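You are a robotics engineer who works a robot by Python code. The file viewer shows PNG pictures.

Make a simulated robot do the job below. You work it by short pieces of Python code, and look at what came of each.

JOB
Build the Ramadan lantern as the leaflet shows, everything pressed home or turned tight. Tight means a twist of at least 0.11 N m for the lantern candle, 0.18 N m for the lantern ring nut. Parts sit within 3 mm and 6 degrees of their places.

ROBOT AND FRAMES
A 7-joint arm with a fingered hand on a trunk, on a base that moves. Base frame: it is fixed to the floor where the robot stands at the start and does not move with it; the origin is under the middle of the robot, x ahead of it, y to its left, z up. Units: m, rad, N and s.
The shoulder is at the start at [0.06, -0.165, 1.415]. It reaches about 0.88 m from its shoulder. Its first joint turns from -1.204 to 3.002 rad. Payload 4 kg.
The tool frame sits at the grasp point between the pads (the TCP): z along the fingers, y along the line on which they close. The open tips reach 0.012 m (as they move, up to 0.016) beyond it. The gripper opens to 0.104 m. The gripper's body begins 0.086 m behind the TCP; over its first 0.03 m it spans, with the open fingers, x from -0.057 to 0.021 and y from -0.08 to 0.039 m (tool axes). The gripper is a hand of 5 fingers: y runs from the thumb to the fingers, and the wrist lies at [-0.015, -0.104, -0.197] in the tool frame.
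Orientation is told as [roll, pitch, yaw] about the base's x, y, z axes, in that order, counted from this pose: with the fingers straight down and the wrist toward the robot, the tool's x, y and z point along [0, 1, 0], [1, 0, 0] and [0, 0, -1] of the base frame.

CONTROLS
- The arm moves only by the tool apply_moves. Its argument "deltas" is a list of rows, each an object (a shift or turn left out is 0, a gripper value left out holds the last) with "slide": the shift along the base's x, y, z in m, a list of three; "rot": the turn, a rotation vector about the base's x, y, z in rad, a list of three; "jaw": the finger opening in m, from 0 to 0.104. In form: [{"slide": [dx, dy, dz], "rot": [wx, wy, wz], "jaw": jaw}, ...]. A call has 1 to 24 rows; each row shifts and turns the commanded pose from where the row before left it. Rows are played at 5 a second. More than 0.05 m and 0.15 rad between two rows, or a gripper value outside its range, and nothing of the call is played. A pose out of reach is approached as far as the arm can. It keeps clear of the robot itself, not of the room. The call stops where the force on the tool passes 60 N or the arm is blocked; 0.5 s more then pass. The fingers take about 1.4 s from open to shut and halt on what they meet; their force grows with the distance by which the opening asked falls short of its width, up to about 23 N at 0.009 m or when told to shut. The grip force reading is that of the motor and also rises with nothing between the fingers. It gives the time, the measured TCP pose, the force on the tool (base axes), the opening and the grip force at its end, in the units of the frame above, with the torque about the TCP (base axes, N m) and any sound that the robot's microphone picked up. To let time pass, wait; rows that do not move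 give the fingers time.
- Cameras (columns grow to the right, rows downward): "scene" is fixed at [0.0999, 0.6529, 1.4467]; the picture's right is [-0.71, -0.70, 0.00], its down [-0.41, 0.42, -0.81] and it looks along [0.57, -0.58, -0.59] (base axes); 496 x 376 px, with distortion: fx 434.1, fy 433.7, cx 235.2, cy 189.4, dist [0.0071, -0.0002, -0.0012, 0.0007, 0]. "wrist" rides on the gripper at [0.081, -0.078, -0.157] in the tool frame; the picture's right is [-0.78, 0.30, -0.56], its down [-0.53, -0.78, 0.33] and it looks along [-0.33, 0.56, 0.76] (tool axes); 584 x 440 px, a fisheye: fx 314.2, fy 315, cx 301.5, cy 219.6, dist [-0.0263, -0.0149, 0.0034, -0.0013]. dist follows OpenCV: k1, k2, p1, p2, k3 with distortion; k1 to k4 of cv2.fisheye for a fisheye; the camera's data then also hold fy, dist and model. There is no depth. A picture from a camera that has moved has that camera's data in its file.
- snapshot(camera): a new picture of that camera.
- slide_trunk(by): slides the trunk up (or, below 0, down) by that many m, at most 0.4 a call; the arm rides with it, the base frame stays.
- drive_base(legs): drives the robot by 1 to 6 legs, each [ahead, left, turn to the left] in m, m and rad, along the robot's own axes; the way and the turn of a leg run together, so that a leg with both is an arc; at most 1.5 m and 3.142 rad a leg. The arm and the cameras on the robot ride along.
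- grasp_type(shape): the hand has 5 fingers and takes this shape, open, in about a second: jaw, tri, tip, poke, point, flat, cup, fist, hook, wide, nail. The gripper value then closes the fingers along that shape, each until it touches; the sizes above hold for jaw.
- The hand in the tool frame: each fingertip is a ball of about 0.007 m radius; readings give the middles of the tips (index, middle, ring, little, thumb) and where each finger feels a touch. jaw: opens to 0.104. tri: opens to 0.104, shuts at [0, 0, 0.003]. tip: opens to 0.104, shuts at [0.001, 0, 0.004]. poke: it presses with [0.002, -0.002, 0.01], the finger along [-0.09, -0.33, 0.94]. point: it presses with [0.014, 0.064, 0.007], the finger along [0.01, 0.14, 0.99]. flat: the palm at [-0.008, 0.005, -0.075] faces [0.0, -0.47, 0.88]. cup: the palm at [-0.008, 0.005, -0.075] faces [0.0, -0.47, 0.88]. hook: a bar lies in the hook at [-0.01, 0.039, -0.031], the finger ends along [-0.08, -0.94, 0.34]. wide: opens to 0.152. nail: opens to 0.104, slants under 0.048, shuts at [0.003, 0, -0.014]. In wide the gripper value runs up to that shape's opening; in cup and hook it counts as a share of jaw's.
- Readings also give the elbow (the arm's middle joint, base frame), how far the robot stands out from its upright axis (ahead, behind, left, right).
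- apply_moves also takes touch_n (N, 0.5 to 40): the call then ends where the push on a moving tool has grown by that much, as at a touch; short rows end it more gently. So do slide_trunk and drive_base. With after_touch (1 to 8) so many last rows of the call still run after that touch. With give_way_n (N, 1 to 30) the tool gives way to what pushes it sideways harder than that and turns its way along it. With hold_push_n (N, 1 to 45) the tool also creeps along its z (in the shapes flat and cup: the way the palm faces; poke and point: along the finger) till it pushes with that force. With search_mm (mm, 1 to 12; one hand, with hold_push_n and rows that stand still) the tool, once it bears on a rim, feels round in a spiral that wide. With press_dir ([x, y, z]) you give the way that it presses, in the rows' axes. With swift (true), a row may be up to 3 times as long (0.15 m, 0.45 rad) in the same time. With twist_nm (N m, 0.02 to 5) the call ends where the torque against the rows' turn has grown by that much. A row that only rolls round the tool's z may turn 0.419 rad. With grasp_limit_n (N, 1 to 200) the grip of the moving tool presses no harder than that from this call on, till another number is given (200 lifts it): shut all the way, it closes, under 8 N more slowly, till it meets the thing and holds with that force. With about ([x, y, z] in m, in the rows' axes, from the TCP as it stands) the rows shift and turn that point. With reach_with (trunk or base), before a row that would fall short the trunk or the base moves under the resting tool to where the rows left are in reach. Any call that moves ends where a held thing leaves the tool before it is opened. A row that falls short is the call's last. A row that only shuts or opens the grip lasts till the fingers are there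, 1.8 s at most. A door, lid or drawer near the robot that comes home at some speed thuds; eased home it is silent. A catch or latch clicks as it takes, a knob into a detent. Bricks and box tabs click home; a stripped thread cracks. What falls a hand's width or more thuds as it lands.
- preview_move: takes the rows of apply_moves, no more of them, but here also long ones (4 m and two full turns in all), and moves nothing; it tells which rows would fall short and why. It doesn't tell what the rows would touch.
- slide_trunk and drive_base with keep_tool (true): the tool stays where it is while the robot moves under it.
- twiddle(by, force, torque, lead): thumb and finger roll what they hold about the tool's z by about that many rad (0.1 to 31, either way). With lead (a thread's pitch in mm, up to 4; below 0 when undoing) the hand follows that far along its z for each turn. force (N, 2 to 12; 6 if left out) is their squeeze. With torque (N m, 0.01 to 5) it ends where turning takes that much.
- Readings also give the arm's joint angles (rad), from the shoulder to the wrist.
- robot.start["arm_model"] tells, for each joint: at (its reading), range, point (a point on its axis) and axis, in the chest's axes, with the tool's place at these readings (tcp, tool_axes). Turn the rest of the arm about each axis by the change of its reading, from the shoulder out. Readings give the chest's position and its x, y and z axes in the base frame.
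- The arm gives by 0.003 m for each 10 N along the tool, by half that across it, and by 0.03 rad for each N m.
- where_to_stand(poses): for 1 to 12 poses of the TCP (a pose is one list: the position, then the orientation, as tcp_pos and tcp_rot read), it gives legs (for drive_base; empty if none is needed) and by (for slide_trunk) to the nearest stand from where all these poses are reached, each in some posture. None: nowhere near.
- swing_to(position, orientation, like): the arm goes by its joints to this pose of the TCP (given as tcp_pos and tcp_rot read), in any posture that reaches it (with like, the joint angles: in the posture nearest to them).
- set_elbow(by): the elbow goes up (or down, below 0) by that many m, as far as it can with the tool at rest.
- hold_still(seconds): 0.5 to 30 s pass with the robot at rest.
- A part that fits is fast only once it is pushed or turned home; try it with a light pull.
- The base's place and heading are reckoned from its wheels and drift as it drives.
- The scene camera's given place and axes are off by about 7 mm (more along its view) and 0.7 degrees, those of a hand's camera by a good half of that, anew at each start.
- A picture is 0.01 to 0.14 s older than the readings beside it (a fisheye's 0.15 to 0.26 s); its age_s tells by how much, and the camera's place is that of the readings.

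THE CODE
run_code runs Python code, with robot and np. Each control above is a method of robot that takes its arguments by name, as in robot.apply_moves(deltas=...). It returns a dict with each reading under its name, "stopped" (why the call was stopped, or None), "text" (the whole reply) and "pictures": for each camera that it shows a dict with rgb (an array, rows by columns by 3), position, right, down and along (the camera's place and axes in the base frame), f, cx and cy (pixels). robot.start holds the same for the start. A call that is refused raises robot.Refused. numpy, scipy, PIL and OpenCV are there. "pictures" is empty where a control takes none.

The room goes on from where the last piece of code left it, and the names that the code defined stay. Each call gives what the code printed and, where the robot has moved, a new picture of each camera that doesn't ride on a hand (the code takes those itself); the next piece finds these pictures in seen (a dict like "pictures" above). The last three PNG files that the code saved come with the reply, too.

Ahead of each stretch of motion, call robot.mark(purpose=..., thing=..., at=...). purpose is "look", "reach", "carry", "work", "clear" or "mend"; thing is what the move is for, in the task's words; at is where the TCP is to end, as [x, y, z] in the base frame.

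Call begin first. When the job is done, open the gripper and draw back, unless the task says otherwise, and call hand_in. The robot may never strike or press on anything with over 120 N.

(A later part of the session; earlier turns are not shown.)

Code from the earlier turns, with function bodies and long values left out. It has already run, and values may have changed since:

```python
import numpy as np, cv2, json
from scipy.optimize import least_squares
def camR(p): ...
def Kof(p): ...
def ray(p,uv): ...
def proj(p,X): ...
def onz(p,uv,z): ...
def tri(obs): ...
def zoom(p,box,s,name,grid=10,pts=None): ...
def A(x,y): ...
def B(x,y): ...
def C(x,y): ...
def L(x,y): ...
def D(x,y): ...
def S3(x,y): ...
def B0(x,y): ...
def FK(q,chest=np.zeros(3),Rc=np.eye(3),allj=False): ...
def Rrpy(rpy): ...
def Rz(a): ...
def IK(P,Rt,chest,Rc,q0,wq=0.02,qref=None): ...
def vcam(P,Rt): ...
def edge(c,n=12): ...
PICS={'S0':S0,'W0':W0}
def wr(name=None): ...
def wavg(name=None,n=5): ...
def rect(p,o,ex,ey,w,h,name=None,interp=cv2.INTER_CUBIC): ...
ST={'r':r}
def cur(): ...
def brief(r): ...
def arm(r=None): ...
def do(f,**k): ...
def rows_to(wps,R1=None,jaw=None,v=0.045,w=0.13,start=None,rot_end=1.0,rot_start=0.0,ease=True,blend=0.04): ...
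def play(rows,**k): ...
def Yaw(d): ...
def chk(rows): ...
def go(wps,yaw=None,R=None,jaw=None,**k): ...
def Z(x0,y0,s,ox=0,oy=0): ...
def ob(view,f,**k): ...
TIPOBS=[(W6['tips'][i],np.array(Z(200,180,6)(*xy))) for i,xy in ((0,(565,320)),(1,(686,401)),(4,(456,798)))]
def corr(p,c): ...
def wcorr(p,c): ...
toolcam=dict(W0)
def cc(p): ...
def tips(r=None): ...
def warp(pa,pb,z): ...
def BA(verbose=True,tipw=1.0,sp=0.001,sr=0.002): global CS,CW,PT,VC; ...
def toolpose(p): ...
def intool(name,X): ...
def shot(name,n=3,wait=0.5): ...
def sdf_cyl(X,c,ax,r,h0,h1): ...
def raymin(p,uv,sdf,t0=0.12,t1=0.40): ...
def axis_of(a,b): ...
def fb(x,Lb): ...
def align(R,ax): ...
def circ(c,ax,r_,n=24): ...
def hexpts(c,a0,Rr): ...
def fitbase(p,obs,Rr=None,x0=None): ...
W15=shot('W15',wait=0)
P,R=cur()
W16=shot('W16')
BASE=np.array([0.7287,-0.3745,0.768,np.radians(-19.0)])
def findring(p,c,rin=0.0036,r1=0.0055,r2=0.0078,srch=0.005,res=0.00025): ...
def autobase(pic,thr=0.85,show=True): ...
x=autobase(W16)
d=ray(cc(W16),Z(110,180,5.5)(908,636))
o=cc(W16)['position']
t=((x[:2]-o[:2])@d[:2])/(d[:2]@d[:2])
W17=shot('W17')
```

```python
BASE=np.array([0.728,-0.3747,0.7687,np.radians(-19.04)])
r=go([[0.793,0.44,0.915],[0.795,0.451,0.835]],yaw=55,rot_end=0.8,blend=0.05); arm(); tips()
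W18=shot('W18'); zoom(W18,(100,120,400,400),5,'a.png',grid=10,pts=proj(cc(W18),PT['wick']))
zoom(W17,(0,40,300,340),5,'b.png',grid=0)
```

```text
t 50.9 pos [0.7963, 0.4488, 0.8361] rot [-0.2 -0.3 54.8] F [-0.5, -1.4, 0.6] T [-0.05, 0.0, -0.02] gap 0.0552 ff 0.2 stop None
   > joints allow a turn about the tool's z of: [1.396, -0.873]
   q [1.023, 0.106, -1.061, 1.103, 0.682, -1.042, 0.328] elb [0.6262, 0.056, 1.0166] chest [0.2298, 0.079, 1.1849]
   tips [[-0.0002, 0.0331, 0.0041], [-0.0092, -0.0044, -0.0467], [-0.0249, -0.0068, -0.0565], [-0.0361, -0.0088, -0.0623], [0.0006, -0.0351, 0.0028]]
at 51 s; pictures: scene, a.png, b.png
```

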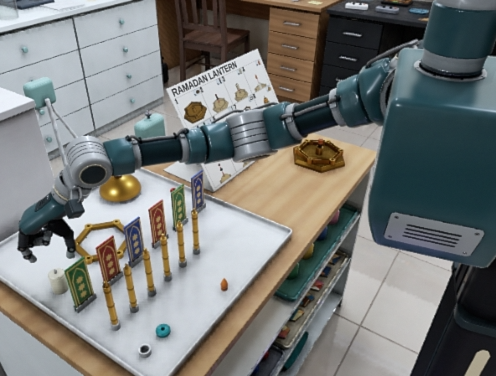

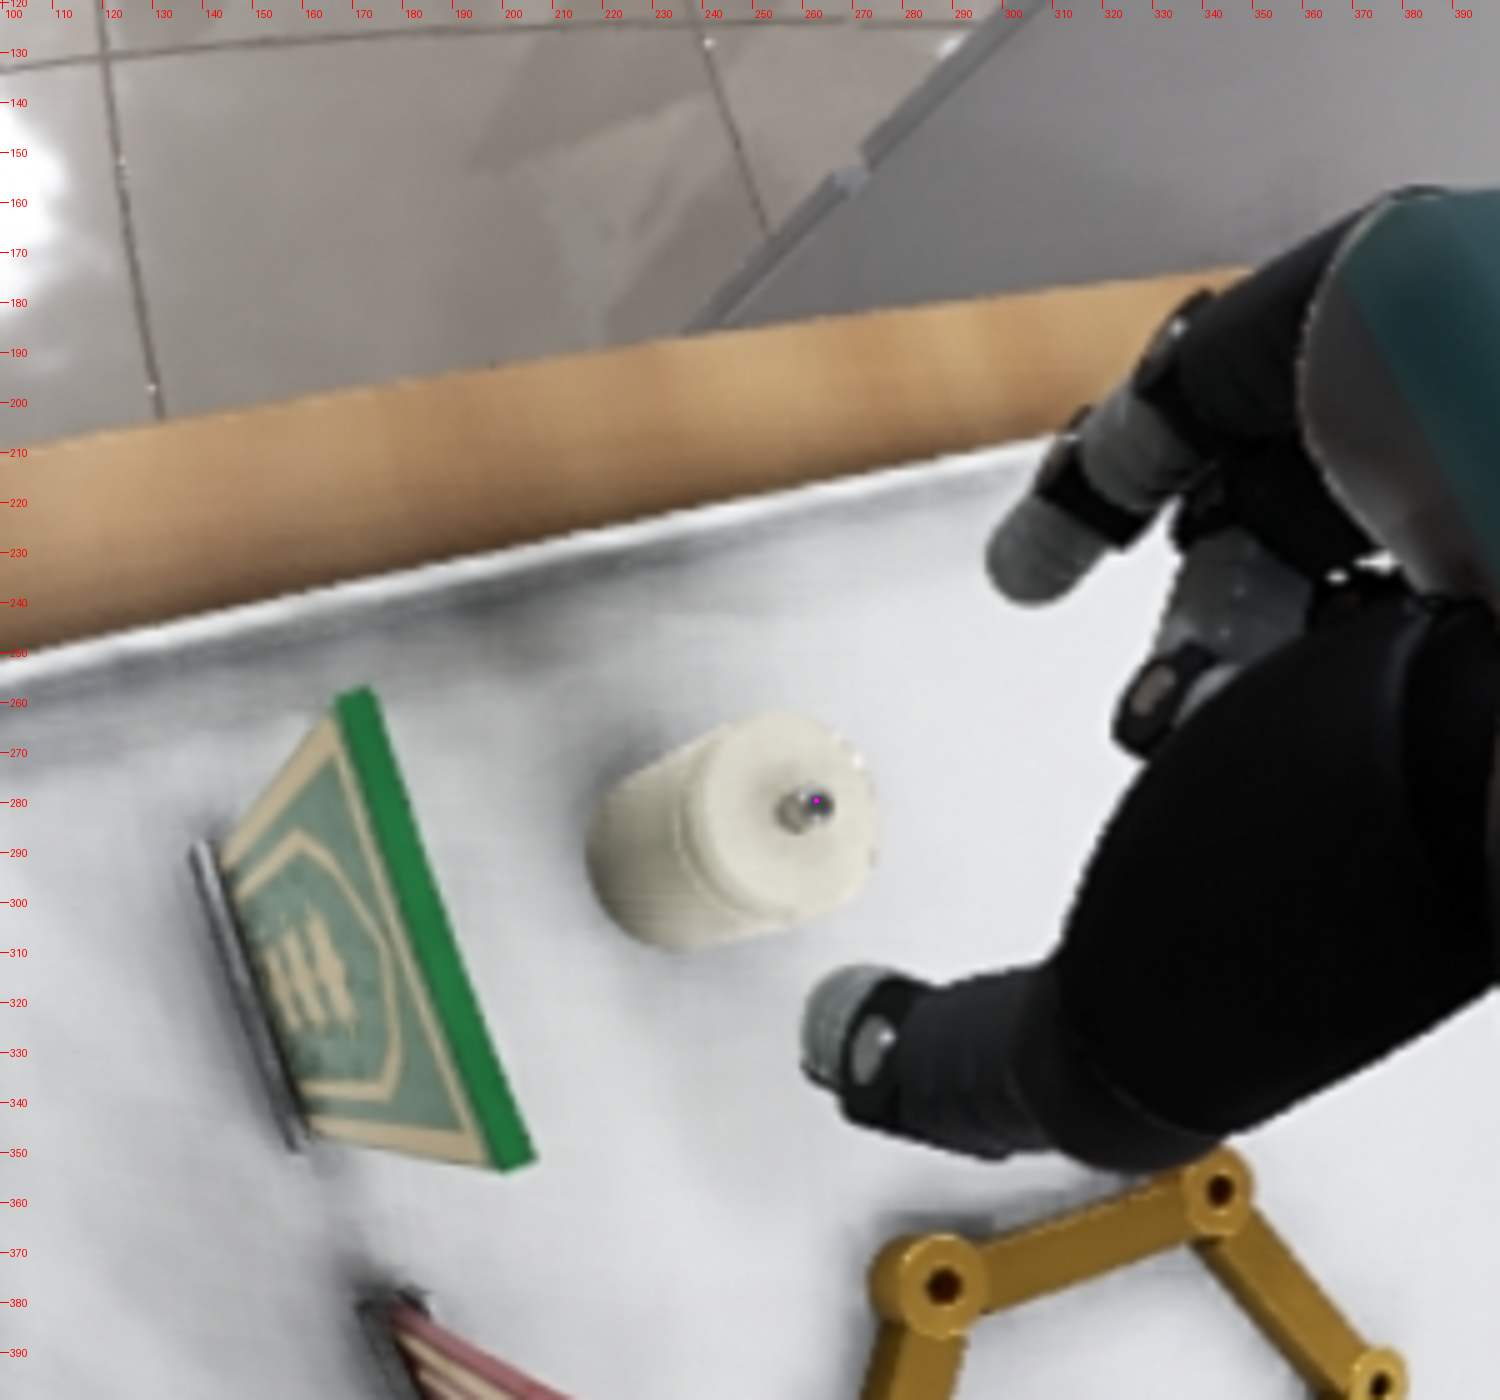

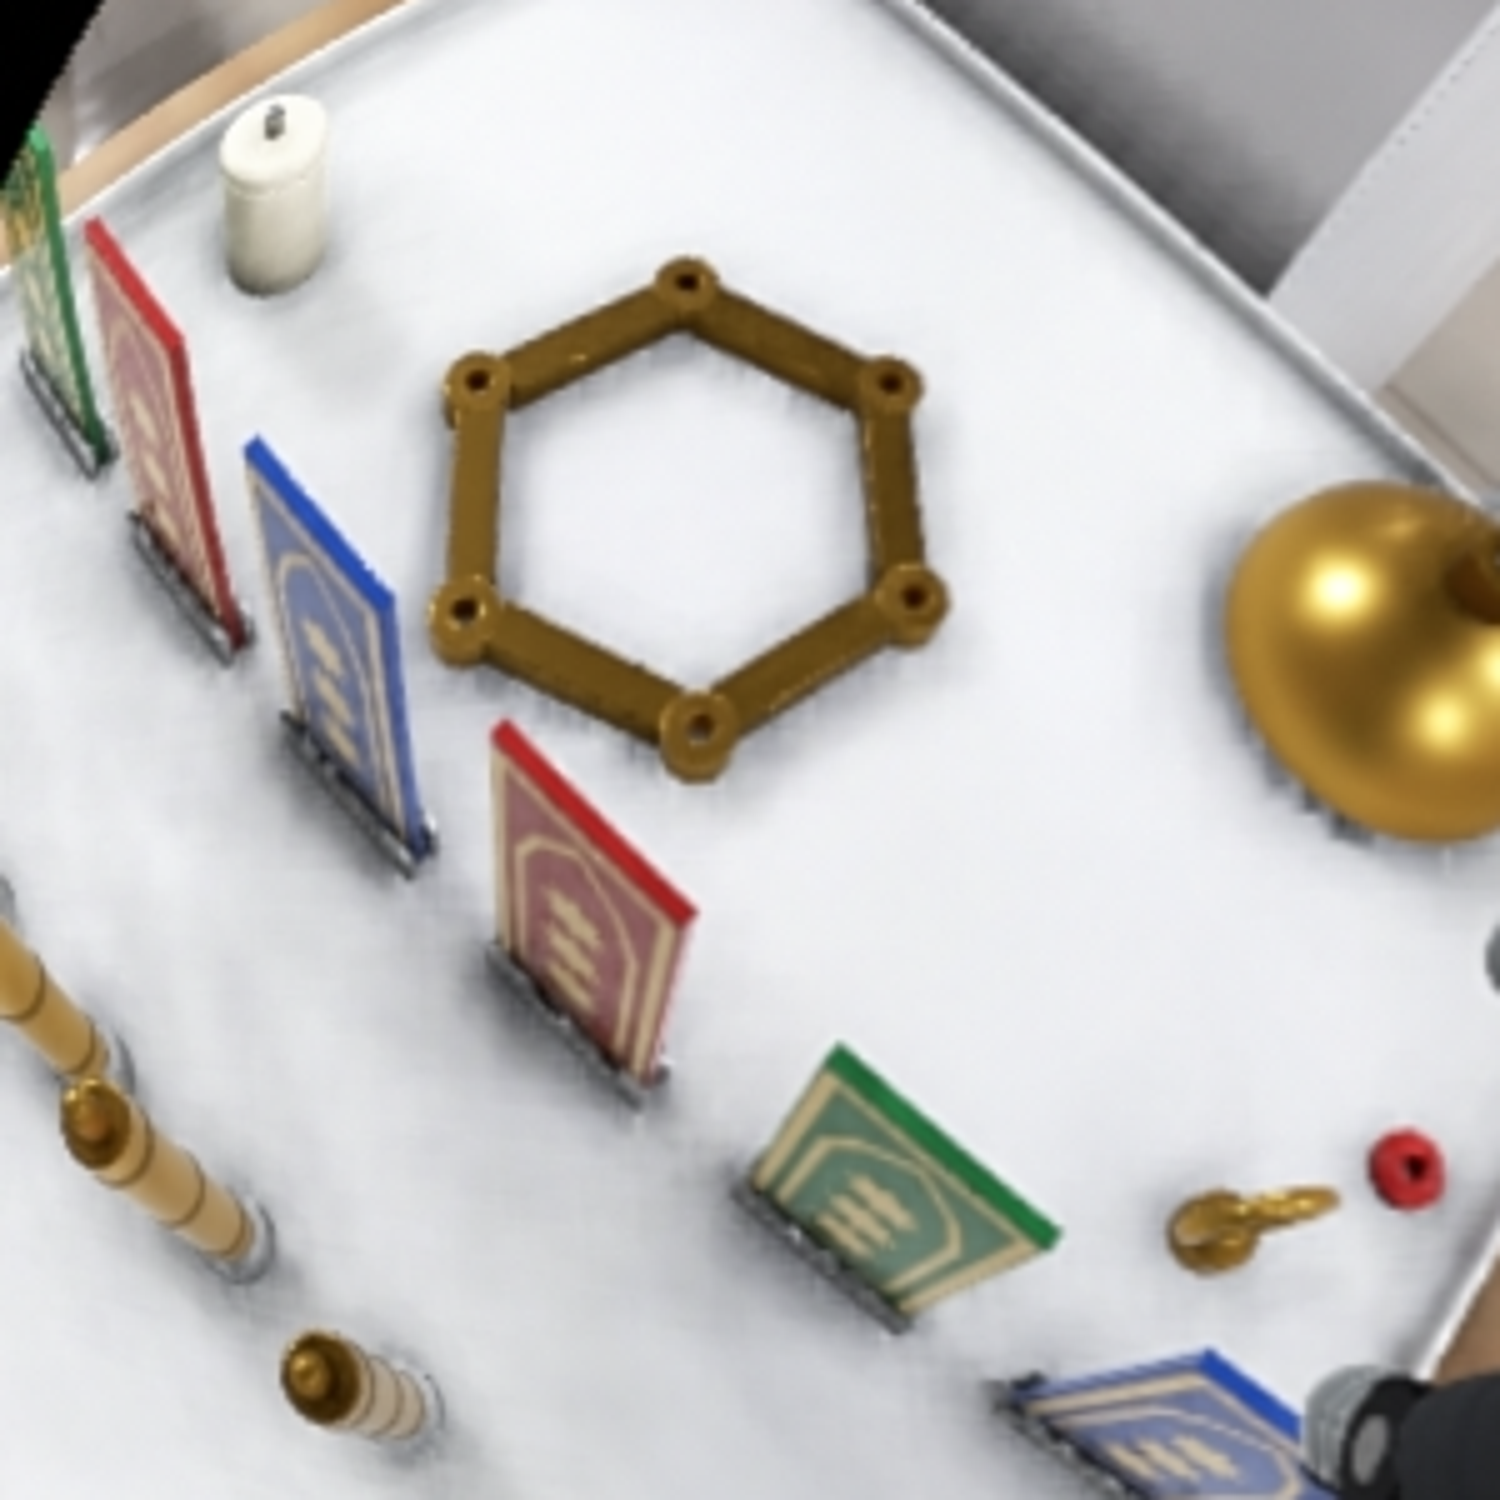

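```python
f17=Z(0,40,5); f18=Z(100,120,5)
ob('W17',f17,wick=(277,112),r0=(477,379),r1=(688,281),r2=(891,382),r3=(915,596),r4=(701,724),r5=(464,608),red=(1415,1165),p2L=(93,220),p2R=(182,343),p3L=(252,439),p3R=(388,603),p4L=(499,724),p4R=(691,917),p5L=(835,1047),p5R=(1057,1241),p6L=(1205,1353),t6=(306,1370),t5=(88,1100))
ob('W17',Z(0,0,2.5),leafBL=(709,899),leafTL=(1263,521),rodbase=(757,379),rodtop=(786,356))
ob('W18',f18,wick=(819,805),r0=(944,1284),r1=(1220,1189),r2=(1381,1385),p1L=(351,691),p1R=(519,1166))
ob('W16',Z(110,180,5.5),s5=(582,342),s0=(914,341),s4=(428,697),s3=(679,1026),s2=(1020,955),s1=(1110,626))
TIPOBS+=[(W18['tips'][0],np.array(f18(1034,557))),(W18['tips'][4],np.array(f18(860,1023)))]
BA(['wick','flame','teal','red','rodbase','rodtop','ctr','s0','s2','s4','r0','r1','r2','r3','r4','r5','p1L','p1R','p2L','p2R','p3L','p3R','p4L','p4R','p5L','p5R','p6L','t1','t2','t3','t4','t5','t6'])
tc=corr(toolcam,CW)
silc=np.array([f18(*x) for x in [(586,860),(605,915),(670,951),(760,936),(625,785),(690,746),(780,713),(850,745),(878,820),(850,895)]])
p18=wcorr(cc(W18),VC['W18']); w=PT['wick']
def fc(x): return raymin(p18,silc,lambda X:sdf_cyl(X,np.array([w[0],w[1],0]),np.array([0,0,1.]),x[0],x[1],x[2]))/0.0003
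s=least_squares(fc,[0.015,0.745,0.79],x_scale=0.001,diff_step=1e-5); print(s.x,s.fun.round(1))
print('wick in tool',intool('W18',w),'reading',cur()[0],toolpose(W18)[0])
```

```text
CW [ 0.0032  0.0044 -0.0022  0.0089  0.0005 -0.0006] sd [0.0005 0.0005 0.0013 0.0021 0.0021 0.0014]
CS [ 0.001   0.0026  0.0109  0.0105  0.0094 -0.0021]
cam in tool [ 0.0769 -0.0817 -0.159 ]
W0 rms 0.45 [('leafTL', np.float64(1.0)), ('leafBL', np.float64(1.0))] [-0.0043 -0.0015  0.0005  0.0016 -0.     -0.0069]
W16 rms 0.10 [] [ 0.0005  0.0009 -0.0004  0.0009 -0.0004  0.0008]
W17 rms 0.32 [] [ 0.0004  0.0006  0.0006 -0.0007 -0.0003  0.0006]
W18 rms 0.15 [] [ 0.0006  0.0002 -0.0008  0.0006  0.0008  0.0006]
W2 rms 0.56 [('leafTL', np.float64(1.0))] [ 0.0003 -0.001  -0.001  -0.0008  0.0016 -0.0001]
W3 rms 0.26 [] [ 0.0001 -0.0003 -0.0001  0.0003 -0.0008  0.0007]
W4 rms 0.27 [] [-0.0003  0.0008  0.0002  0.     -0.0018 -0.0011]
W5 rms 0.26 [] [-0.0007  0.0001  0.001  -0.0005 -0.0005 -0.0003]
W6 rms 0.45 [('f4', np.float64(1.1))] [ 0.0007  0.0002  0.0012 -0.0048 -0.0017  0.0006]
W7 rms 0.47 [('f4', np.float64(1.1))] [-0.0008 -0.001  -0.0016  0.0032  0.0017 -0.0011]
W8 rms 0.07 [] [-0.0008 -0.0006  0.0001 -0.0005  0.0006 -0.0009]
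W9 rms 0.11 [] [ 0.      0.0002  0.0006 -0.      0.0001  0.0002]
S0 rms 0.31 [('t5', np.float64(1.0))] None
tips [array([-0.7, -1.3]), array([-0.2,  0.1]), array([0.5, 0.6]), array([-0.3,  0.8]), array([ 0.6, -0.6])]
wick [0.7942 0.4501 0.799 ]
flame [0.5522 0.2113 0.774 ]
teal [0.5563 0.3695 0.7551]
red [0.8978 0.0649 0.7537]
rodbase [1.0034 0.1675 0.8084]
rodtop [0.9989 0.1654 0.8395]
ctr [ 0.729  -0.3754  0.7765]
s0 [ 0.7921 -0.3972  0.7662]
s2 [ 0.6785 -0.4196  0.7661]
s4 [ 0.7159 -0.3101  0.7671]
r0 [0.8233 0.3681 0.7555]
r1 [0.8893 0.3678 0.7553]
r2 [0.9218 0.3102 0.7556]
r3 [0.8881 0.2531 0.7558]
r4 [0.823  0.254  0.7546]
r5 [0.7895 0.3111 0.7556]
p1L [0.7163 0.4571 0.8571]
p1R [0.7245 0.4136 0.8577]
p2L [0.73   0.3846 0.857 ]
p2R [0.7386 0.3418 0.8563]
p3L [0.743  0.3114 0.8575]
p3R [0.7515 0.2689 0.8566]
p4L [0.7565 0.2388 0.8572]
p4R [0.765  0.1958 0.8569]
p5L [0.771  0.1667 0.8552]
p5R [0.7779 0.1226 0.8578]
p6L [0.7843 0.0938 0.856 ]
t1 [0.6307 0.4243 0.8691]
t2 [0.6394 0.3748 0.8696]
t3 [0.6487 0.326  0.8696]
t4 [0.6579 0.277  0.8697]
t5 [0.6684 0.2281 0.8661]
t6 [0.676  0.1785 0.8691]
[0.0157 0.7439 0.7894] [-0.3  0.4 -0.1  1.4 -1.5  0.7  0.1  1.3 -0.8 -1.8]
wick in tool [ 0.0032 -0.0002  0.0359] reading [0.7964 0.4486 0.8362] [0.7962 0.4482 0.8358]
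at 51 s; pictures: none, as the robot has not moved
```

```python
P,R=cur(); o=intool('W18',PT['wick']); tgt=P+R@(o+[0,0.0005,0.0185]); print(tgt)
robot.mark(purpose='reach',thing='lantern candle',at=tgt.tolist())
r=go([tgt+[0,0,0.025],tgt],yaw=55,v=0.02,jaw=0.05,blend=0.01); arm()
W19=shot('W19'); tips(); zoom(W19,(220,200,380,340),8,'a.png',grid=10,pts=np.vstack([proj(tc,[[0,-0.0005,z] for z in (-0.0185,-0.0085)]),proj(tc,circ([0,-0.0005,0.0365],[0,0,1],0.0157))]))
```

```text
[0.7943 0.4507 0.7817]
t 53.2 pos [0.7909, 0.4511, 0.7804] rot [-0.2 -0.2 55.3] F [0.4, 0.2, -0.5] T [0.0, 0.0, 0.01] gap 0.0491 ff 0.0 stop None
   > joints allow a turn about the tool's z of: [1.222, -0.698]
   q [0.96, 0.07, -1.079, 0.997, 0.654, -0.927, 0.293] elb [0.6094, 0.0638, 0.9991] chest [0.2297, 0.0791, 1.1849]
   tips [[0.0002, 0.0317, 0.0045], [-0.0092, -0.0044, -0.0467], [-0.0246, -0.0066, -0.0541], [-0.0359, -0.0081, -0.0622], [-0.0005, -0.0324, 0.0028]]
at 54 s; pictures: scene, a.png
```

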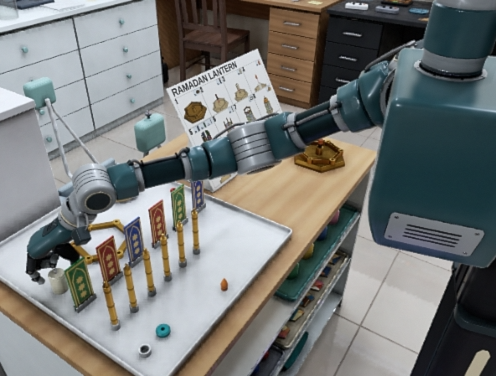

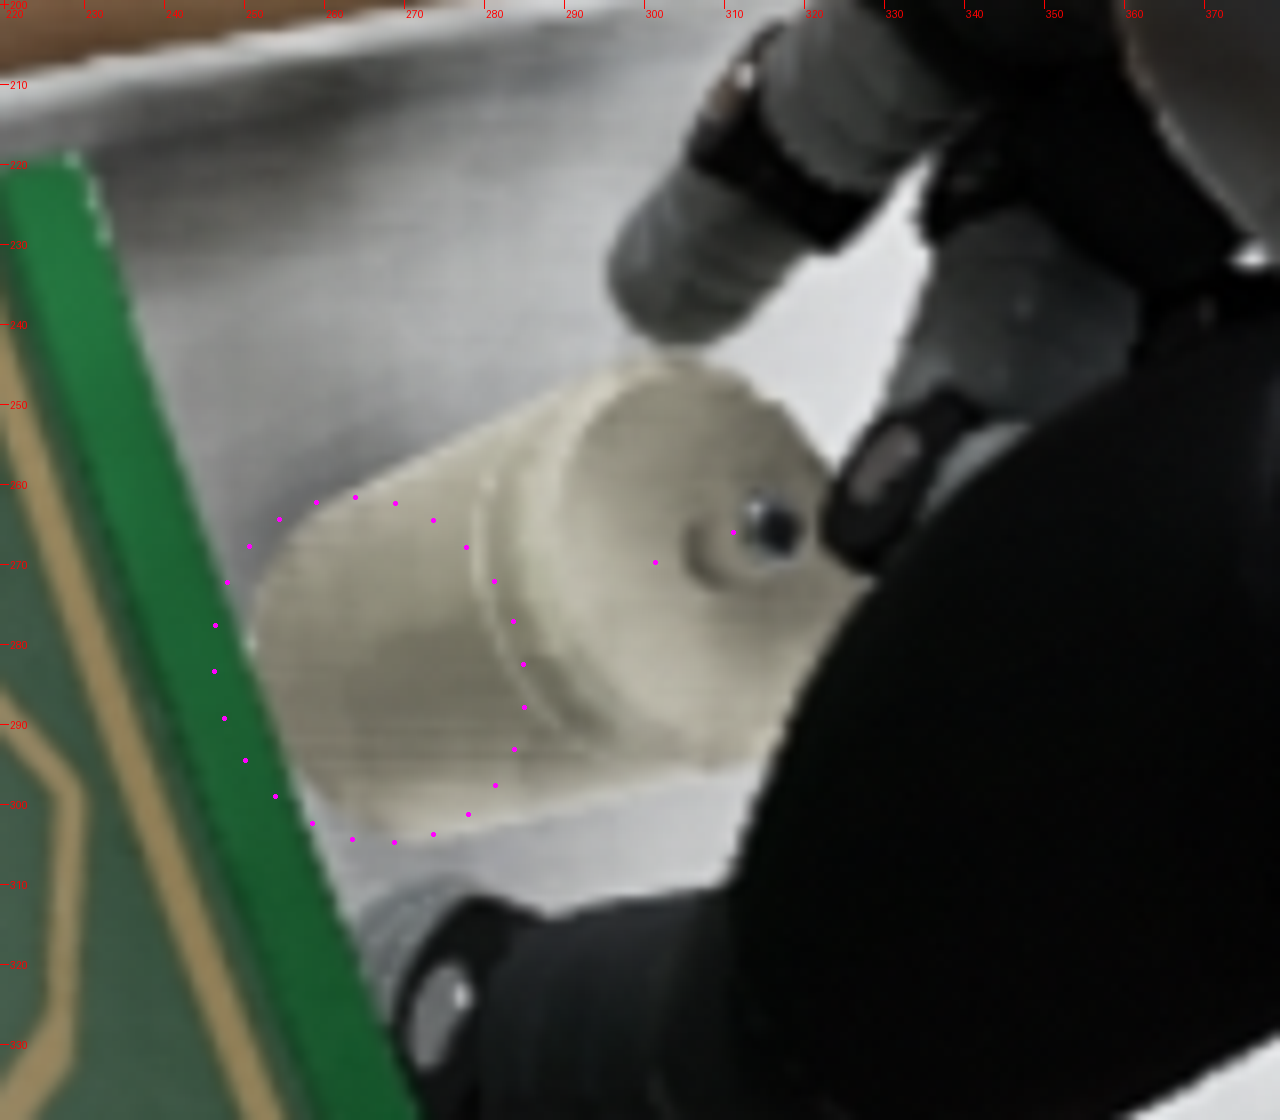

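```python
def ontool(uv,zt): 
    return onz(tc,uv,zt)
P,R=cur(); o=ontool(Z(220,200,8)(773,525),-(0.799-P[2])); print(o)
d=R@np.array([o[0],o[1]+0.0004,0]); print(d)
r=do(robot.apply_moves,deltas=[{'slide':d.tolist(),'jaw':0.042},{}])
W20=shot('W20',wait=0); zoom(W20,(220,200,380,340),8,'a.png',grid=10,pts=np.vstack([proj(tc,[[0,-0.0005,z] for z in (-0.0185,-0.0085)]),proj(tc,circ([0,-0.0005,0.0365],[0,0,1],0.0157))]))
```

```text
[-0.0028  0.0016 -0.0187]
[0.0034 0.0001 0.    ]
t 54.6 pos [0.7928, 0.4505, 0.7813] rot [-0.2 -0.2 55.3] F [0.0, -0.1, -0.1] T [0.01, 0.01, 0.03] gap 0.0415 ff 0.0 stop None
   > joints allow a turn about the tool's z of: [1.222, -0.698]
at 55 s; pictures: scene, a.png
```

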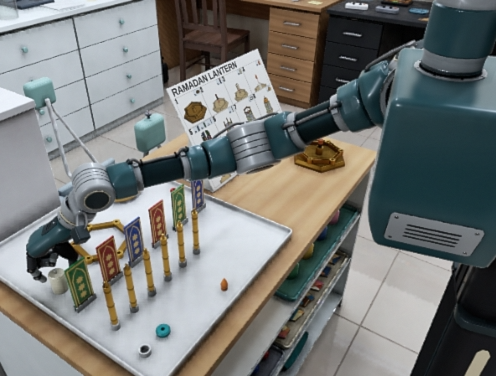

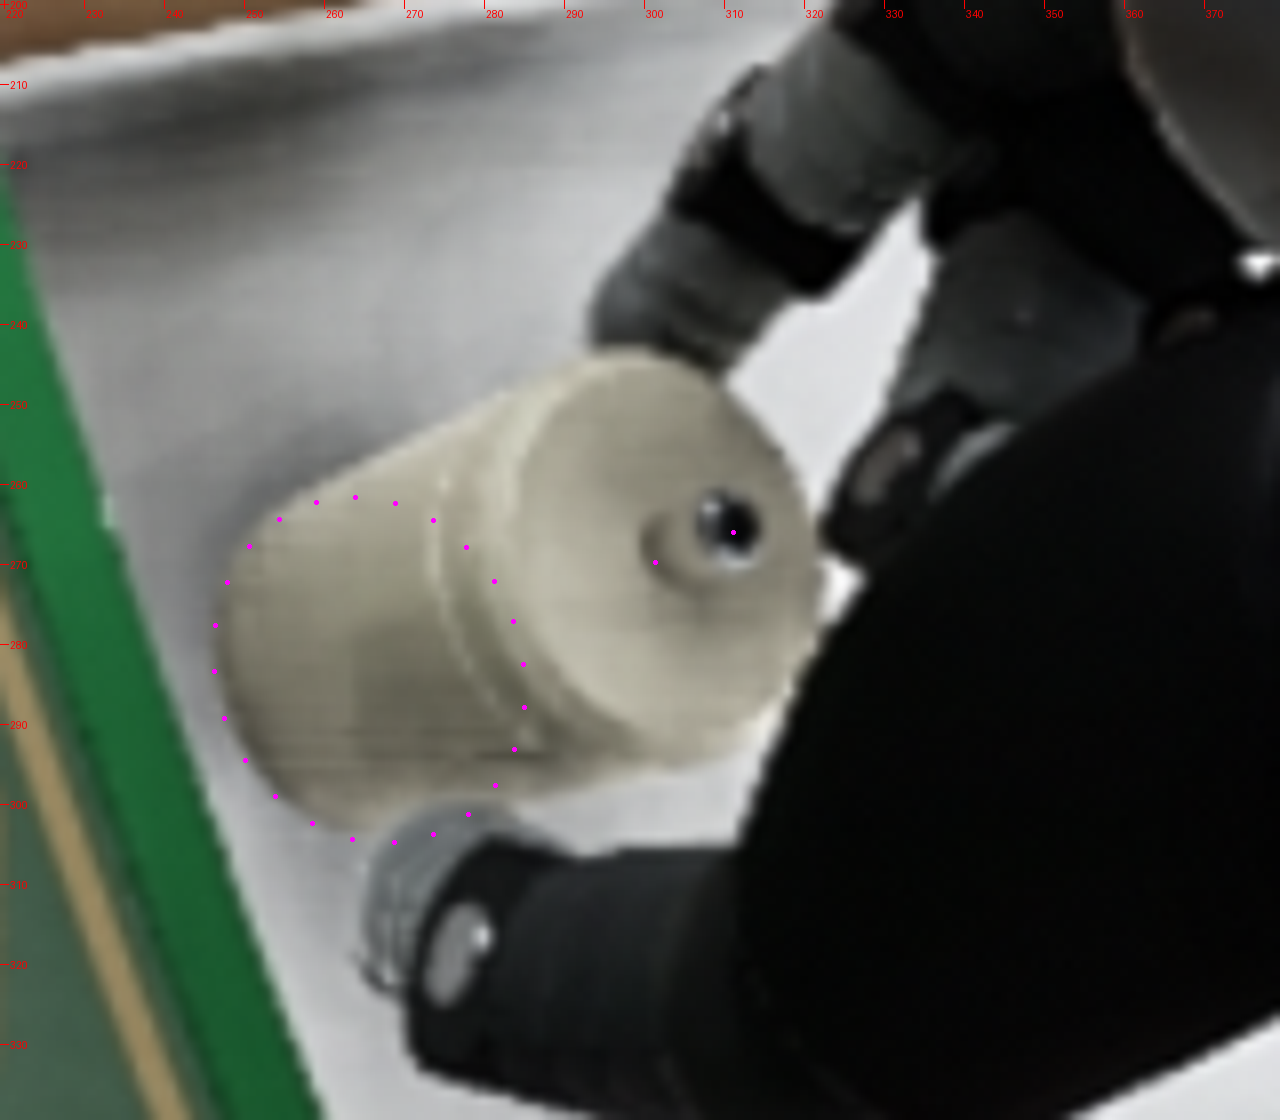

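```python
r=do(robot.apply_moves,deltas=[{'jaw':0.0}],grasp_limit_n=8); tips()
W21=shot('W21',wait=0); zoom(W21,(220,200,380,340),8,'b.png',grid=10,pts=np.vstack([proj(tc,[[0,-0.0005,z] for z in (-0.0185,-0.0085)]),proj(tc,circ([0,-0.0005,0.0365],[0,0,1],0.0157))]))
if 0.024<r['finger_gap']<0.034:
    robot.mark(purpose='carry',thing='lantern candle',at=[0.728,-0.3747,0.856])
    P,R=cur()
    r=go([P+[0,0,0.155],[0.785,0.1,0.935],[0.76,-0.12,0.925],[0.728,-0.373,0.90],[0.728,-0.373,0.857]],yaw=-25,rot_start=0.14,rot_end=0.92,blend=0.05); tips(); arm()
    W22=shot('W22'); autobase(W22)
    zoom(W22,(130,160,390,420),5.5,'a.png',grid=10,pts=np.vstack([proj(tc,[[0,-0.0005,z] for z in (-0.0185,-0.0085)]),proj(tc,circ([0,-0.0005,0.0365],[0,0,1],0.0157))]))
```

```text
t 56.1 pos [0.7928, 0.4505, 0.7812] rot [-0.2 -0.2 55.3] F [0.3, -0.3, -0.6] T [0.02, -0.01, 0.0] gap 0.0282 ff 7.9 stop None
   > mean force: [0.12, 0.29, 0.14]
   > touch: [[0.0005, 0.015, 0.0042], -, -, -, [-0.0009, -0.0151, 0.0029]]
   > joints allow a turn about the tool's z of: [1.222, -0.698]
   tips [[0.0006, 0.0204, 0.0041], [-0.0074, -0.0044, -0.052], [-0.0248, -0.0066, -0.0594], [-0.0362, -0.0075, -0.0661], [-0.0007, -0.0214, 0.0033]]
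t 61.5 pos [0.7302, -0.3719, 0.8581] rot [  0.    0.4 -25.2] F [0.2, -0.2, -1.0] T [0.02, -0.01, 0.0] gap 0.0279 ff 7.5 stop None
   > touch: [[-0.0005, 0.0148, 0.0036], -, -, -, [-0.0008, -0.0159, 0.0035]]
   > joints allow a turn about the tool's z of: [2.443, -6.283]
   tips [[0.0006, 0.0204, 0.0041], [-0.0083, -0.0035, -0.0576], [-0.0251, -0.0034, -0.0651], [-0.0364, -0.0058, -0.0704], [-0.0001, -0.0213, 0.0021]]
   q [0.545, 2.023, -1.417, 1.871, 0.648, -0.4, 1.665] elb [0.4157, -0.3578, 1.299] chest [0.2288, 0.074, 1.1852]
base [ 0.7291 -0.3739  0.7679] -18.96 scores [0.93, 0.31, 0.96, 0.97, 0.96, 0.97] maxres 0.18
at 62 s; pictures: scene, b.png, a.png
```

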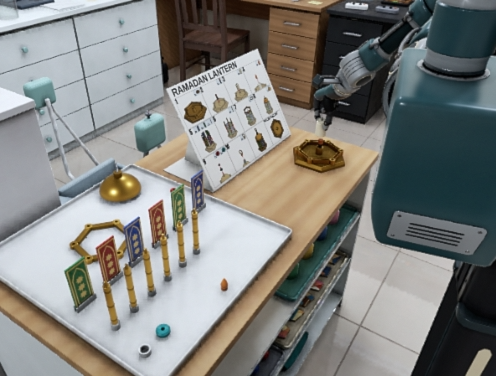

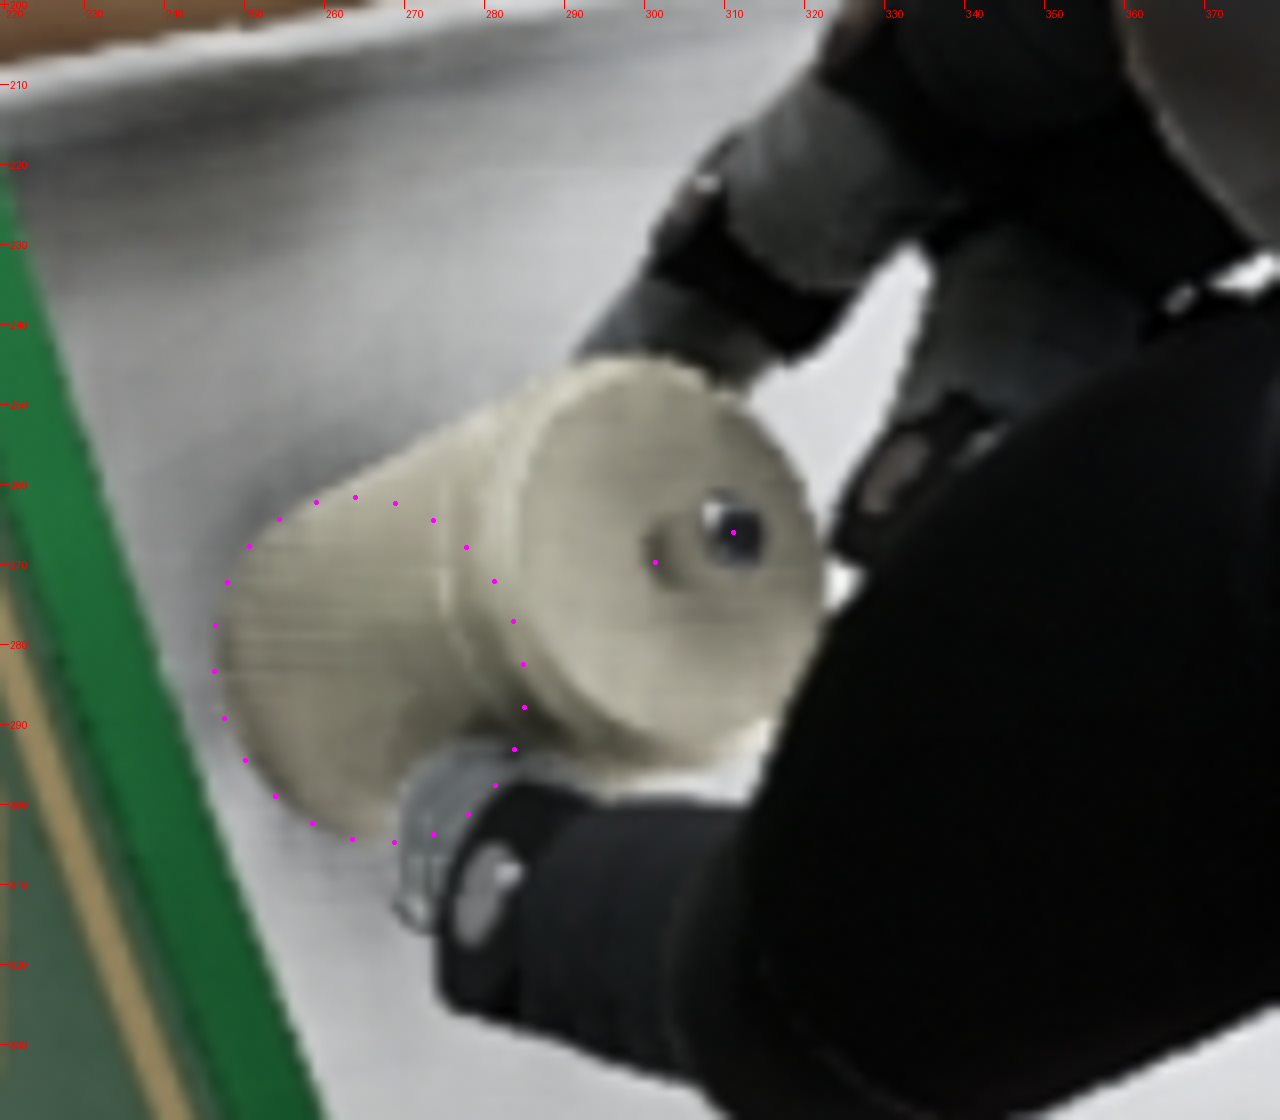

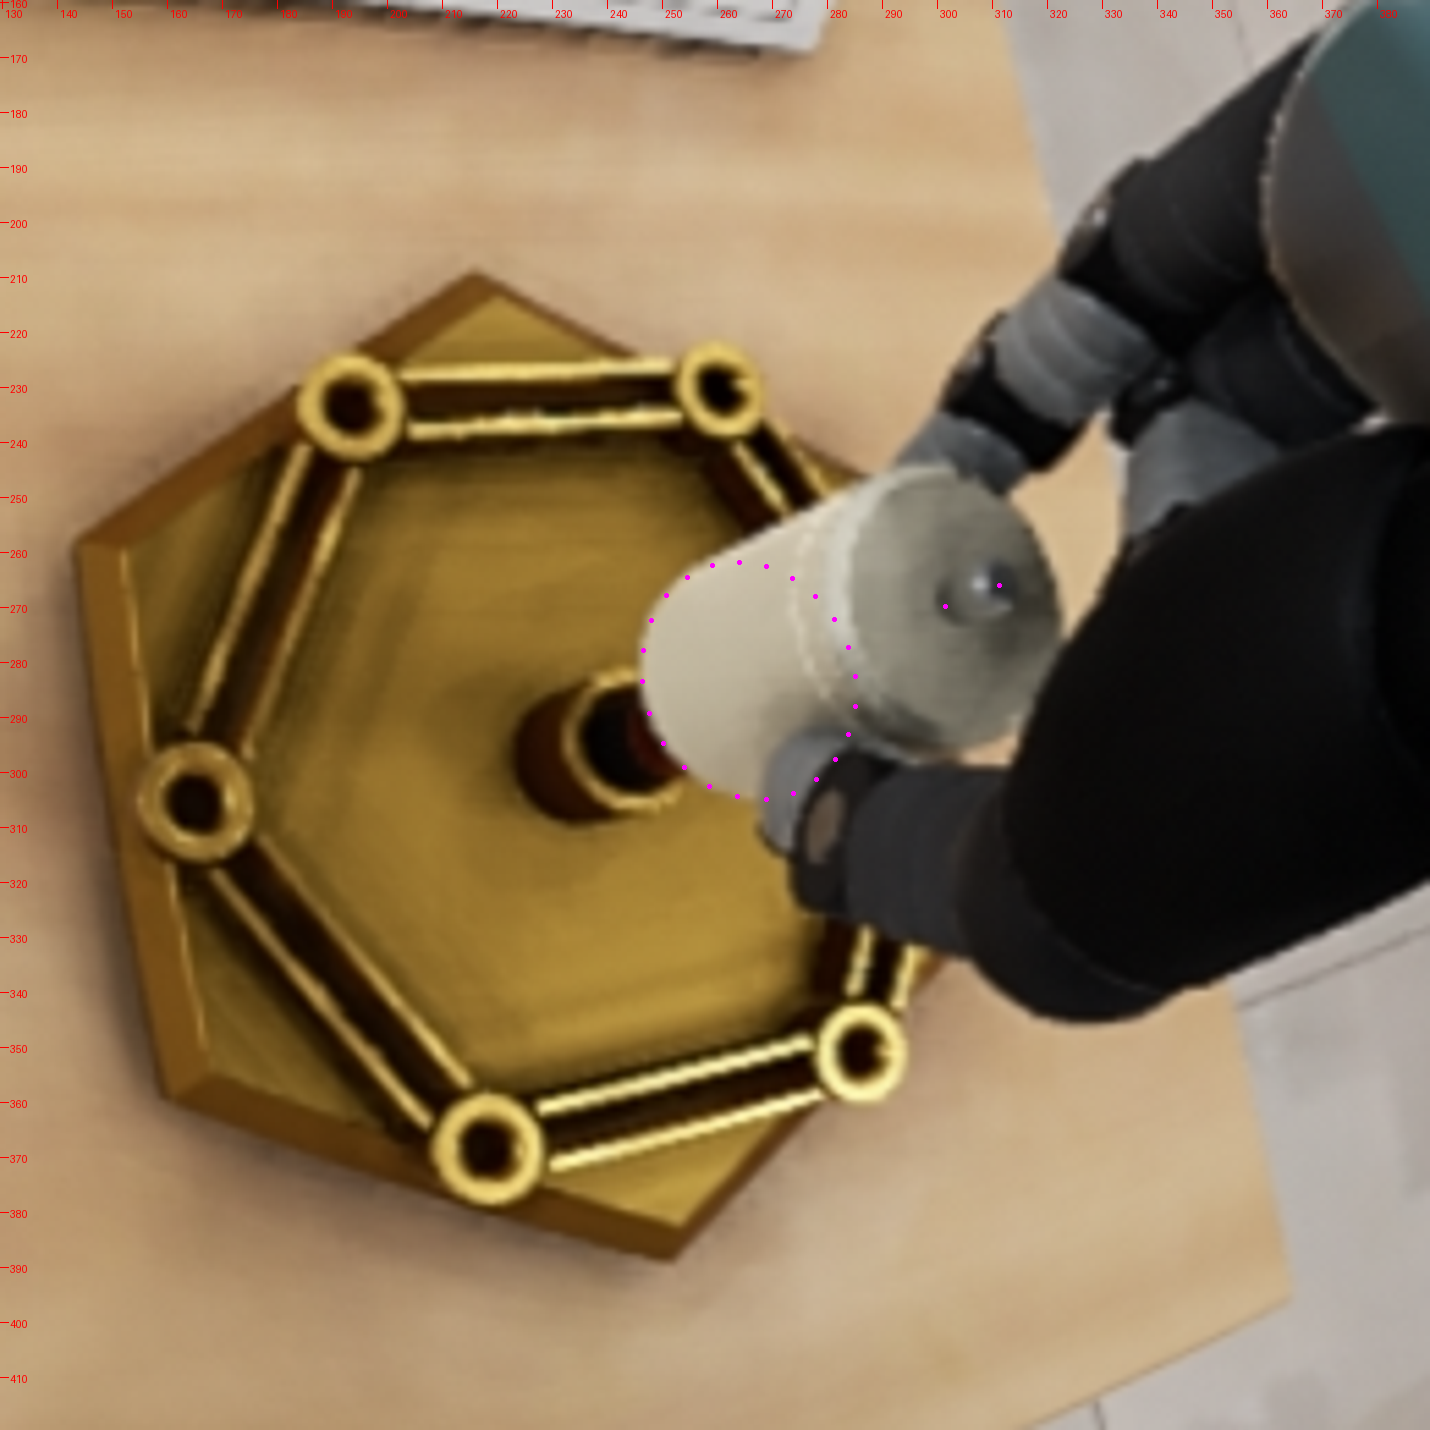

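```python
def delta_for(pic,pt_tool,target):
    Pp,Rp=toolpose(pic); return np.array(target)-(Pp+Rp@np.array(pt_tool))
xb=autobase(W22); d=delta_for(W22,[0,-0.0005,0.0365],[xb[0],xb[1],xb[2]+0.0095]); print(d)
robot.mark(purpose='work',thing='lantern candle',at=[0.728,-0.3747,0.81])
rows=[{'slide':[d[0],d[1],-0.005]}]+[{'slide':[0,0,-0.005]}]*11
r=do(robot.apply_moves,deltas=rows,touch_n=3); tips()
W23=shot('W23'); brief(ST['r']); xb=autobase(W23); print(delta_for(W23,[0,-0.0005,0.0365],xb[:3]))
zoom(W23,(200,200,360,340),8,'a.png',grid=10,pts=np.vstack([proj(tc,[[0,-0.0005,z] for z in (-0.0185,-0.0085)]),proj(tc,circ([0,-0.0005,0.0365],[0,0,1],0.0157))]))
```

```text
base [ 0.7291 -0.3739  0.7679] -18.96 scores [0.93, 0.31, 0.96, 0.97, 0.96, 0.97] maxres 0.18
[-0.0022 -0.0015 -0.0428]
t 64.8 pos [0.7283, -0.3732, 0.8094] rot [  0.1   0.3 -25.3] F [0.6, 0.5, -0.6] T [0.0, -0.02, -0.01] gap 0.0276 ff 8.1 stop stopped in row 12: the force on the tool changed by as much as was asked; the commanded pose now lies on the row's line, as far along as the tool got
   > touch: [[-0.0002, 0.0153, 0.0041], -, -, -, [0.0007, -0.0158, 0.0018]]
   > joints allow a turn about the tool's z of: [2.443, -6.283]
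   > stopped in row 12: the force on the tool changed by as much as was asked; the commanded pose now lies on the row's line, as far along as the tool got
   tips [[0.0006, 0.0186, 0.0038], [-0.0083, -0.0035, -0.0576], [-0.0251, -0.0034, -0.0651], [-0.0364, -0.0058, -0.0704], [0.0001, -0.0223, 0.0033]]
t 65.3 pos [0.7283, -0.3732, 0.8094] rot [  0.1   0.3 -25.3] F [0.6, 0.5, -0.9] T [-0.01, -0.02, -0.04] gap 0.0276 ff 8.3 stop None
   > mean force: [0.14, 0.01, 0.14]
   > touch: [[-0.0001, 0.0157, 0.0041], -, -, -, [0.0005, -0.016, 0.0027]]
base [ 0.7282 -0.3742  0.7682] -18.96 scores [0.94, 0.33, 0.6, 0.98, 0.94, 0.98] maxres 0.17
[ 0.0002  0.0001 -0.0038]
at 65 s; pictures: scene, a.png
```

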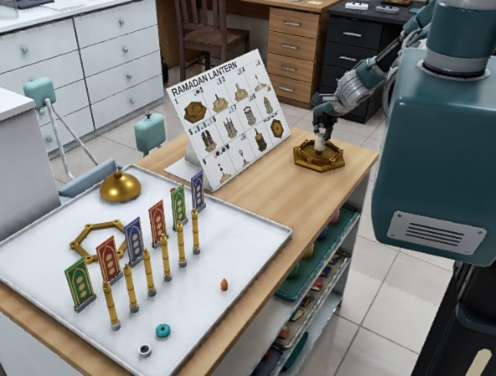

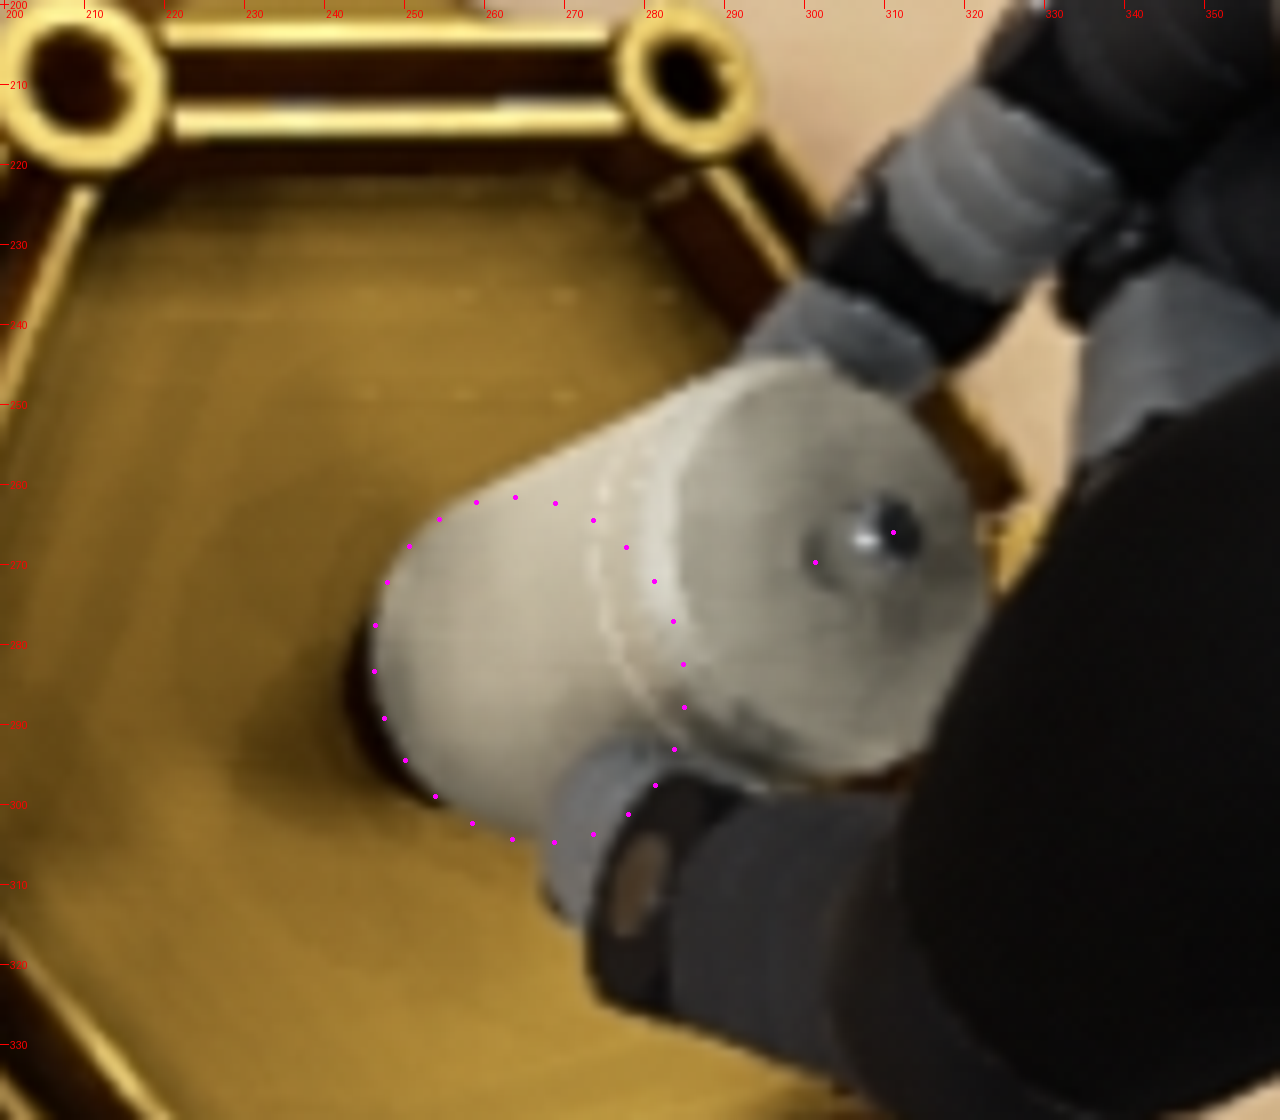

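```python
r=do(robot.twiddle,by=6.3,force=7,torque=0.16,lead=2.0); tips()
W24=shot('W24'); xb=autobase(W24); print(delta_for(W24,[0,-0.0005,0.0365],xb[:3]))
zoom(W24,(200,200,360,340),8,'a.png',grid=10,pts=np.vstack([proj(tc,[[0,-0.0005,z] for z in (-0.0185,-0.0085)]),proj(tc,circ([0,-0.0005,0.0365],[0,0,1],0.0157))]))
```

```text
t 85.8 pos [0.7267, -0.3742, 0.807] rot [  0.    0.4 -25.2] F [-1.3, -0.6, 0.0] T [0.03, 0.0, -0.01] gap 0.0307 ff 0.0 stop None
   > fingers rolled: 6.37
   > strokes: 10
   tips [[0.0075, 0.0217, 0.004], [-0.0081, -0.0023, -0.051], [-0.0252, -0.0059, -0.0577], [-0.0371, -0.0064, -0.065], [-0.0076, -0.0234, 0.0031]]
base [ 0.7278 -0.3748  0.7682] -19.13 scores [0.94, 0.4, 0.45, 0.98, 0.97, 0.97] maxres 0.43
[ 0.0007  0.0003 -0.0021]
at 86 s; pictures: scene, a.png
```

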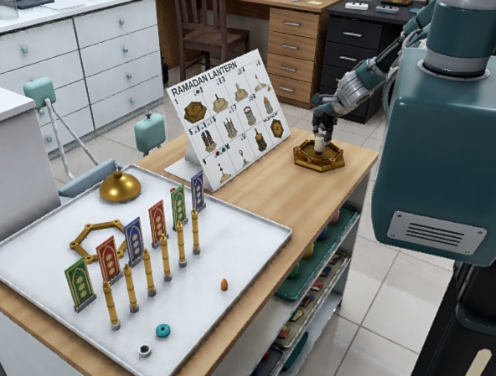

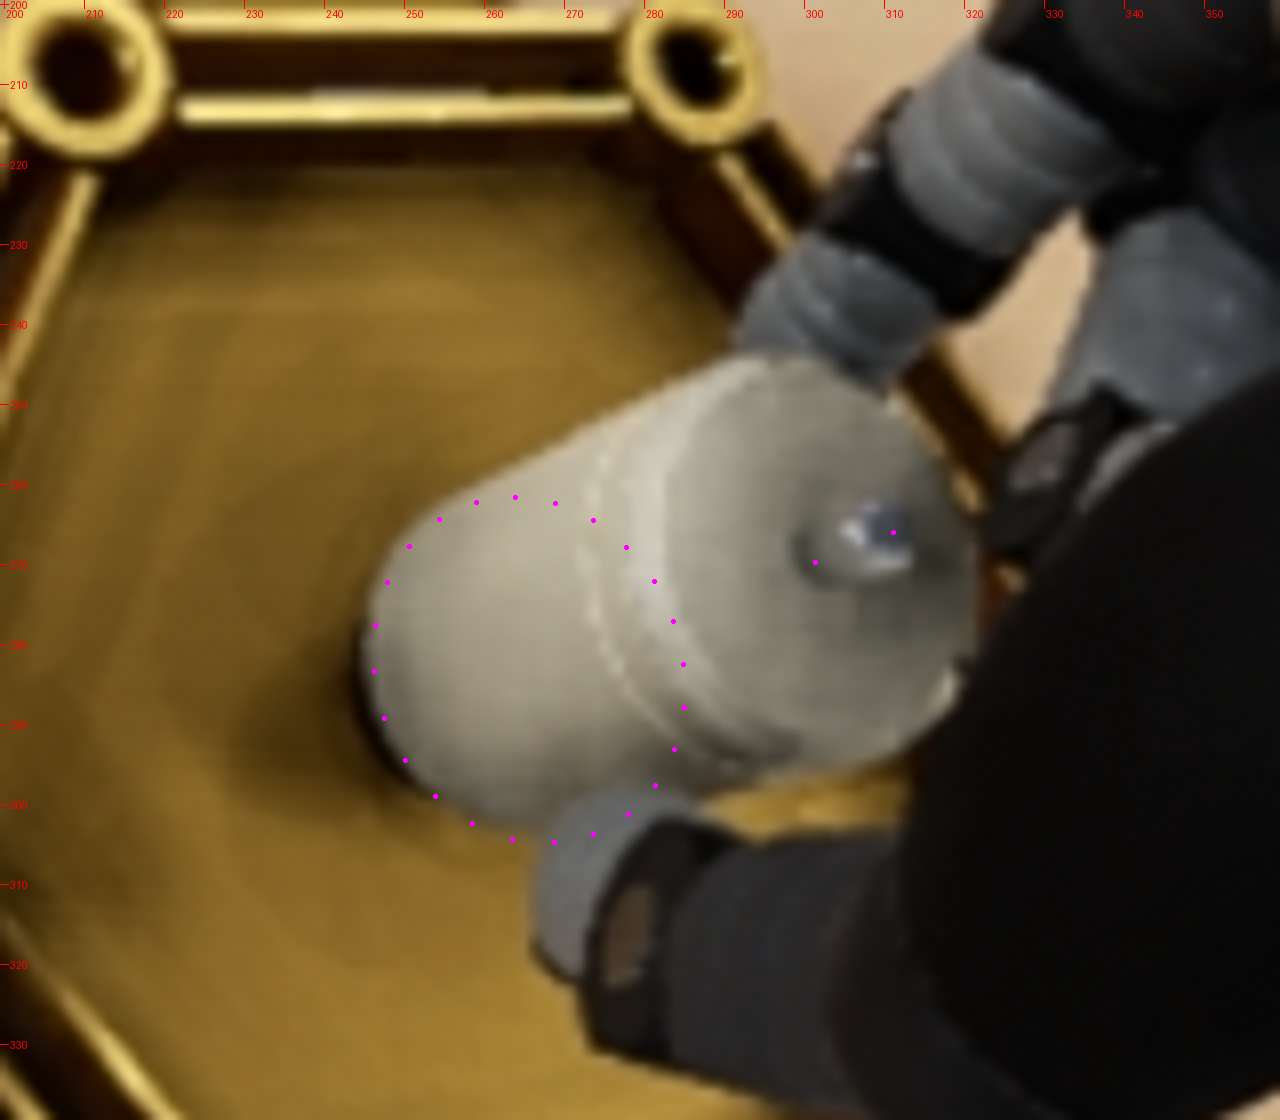

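```python
r=do(robot.twiddle,by=18,force=8,torque=0.16,lead=2.0); tips()
W25=shot('W25'); xb=autobase(W25); print(delta_for(W25,[0,-0.0005,0.0365],xb[:3]))
zoom(W25,(200,200,360,340),8,'a.png',grid=10,pts=np.vstack([proj(tc,[[0,-0.0005,z] for z in (-0.0185,-0.0085)]),proj(tc,circ([0,-0.0005,0.0365],[0,0,1],0.0157))]))
```

```text
t 173.4 pos [0.7183, -0.3583, 0.8052] rot [1.4 0.7 9.4] F [-0.8, 2.6, 0.0] T [0.01, -0.02, -0.02] gap 0.0 ff 23.4 stop the grip shut on nothing
   > mean force: [-1.07, 3.85, 0.43]
   > fingers rolled: 11.554
   > strokes: 17
   > stopped: the grip shut on nothing
   tips [[0.0025, 0.0053, 0.0037], [-0.008, -0.0031, -0.0566], [-0.025, -0.0063, -0.0643], [-0.036, -0.0069, -0.0691], [0.0016, -0.0026, 0.0033]]
base [ 0.7237 -0.3781  0.7698] -20.35 scores [0.42, 0.9, 0.95, 0.94, 0.97, 0.96] maxres 0.38
[ 0.0062 -0.02    0.0006]
at 174 s; pictures: scene, a.png
```

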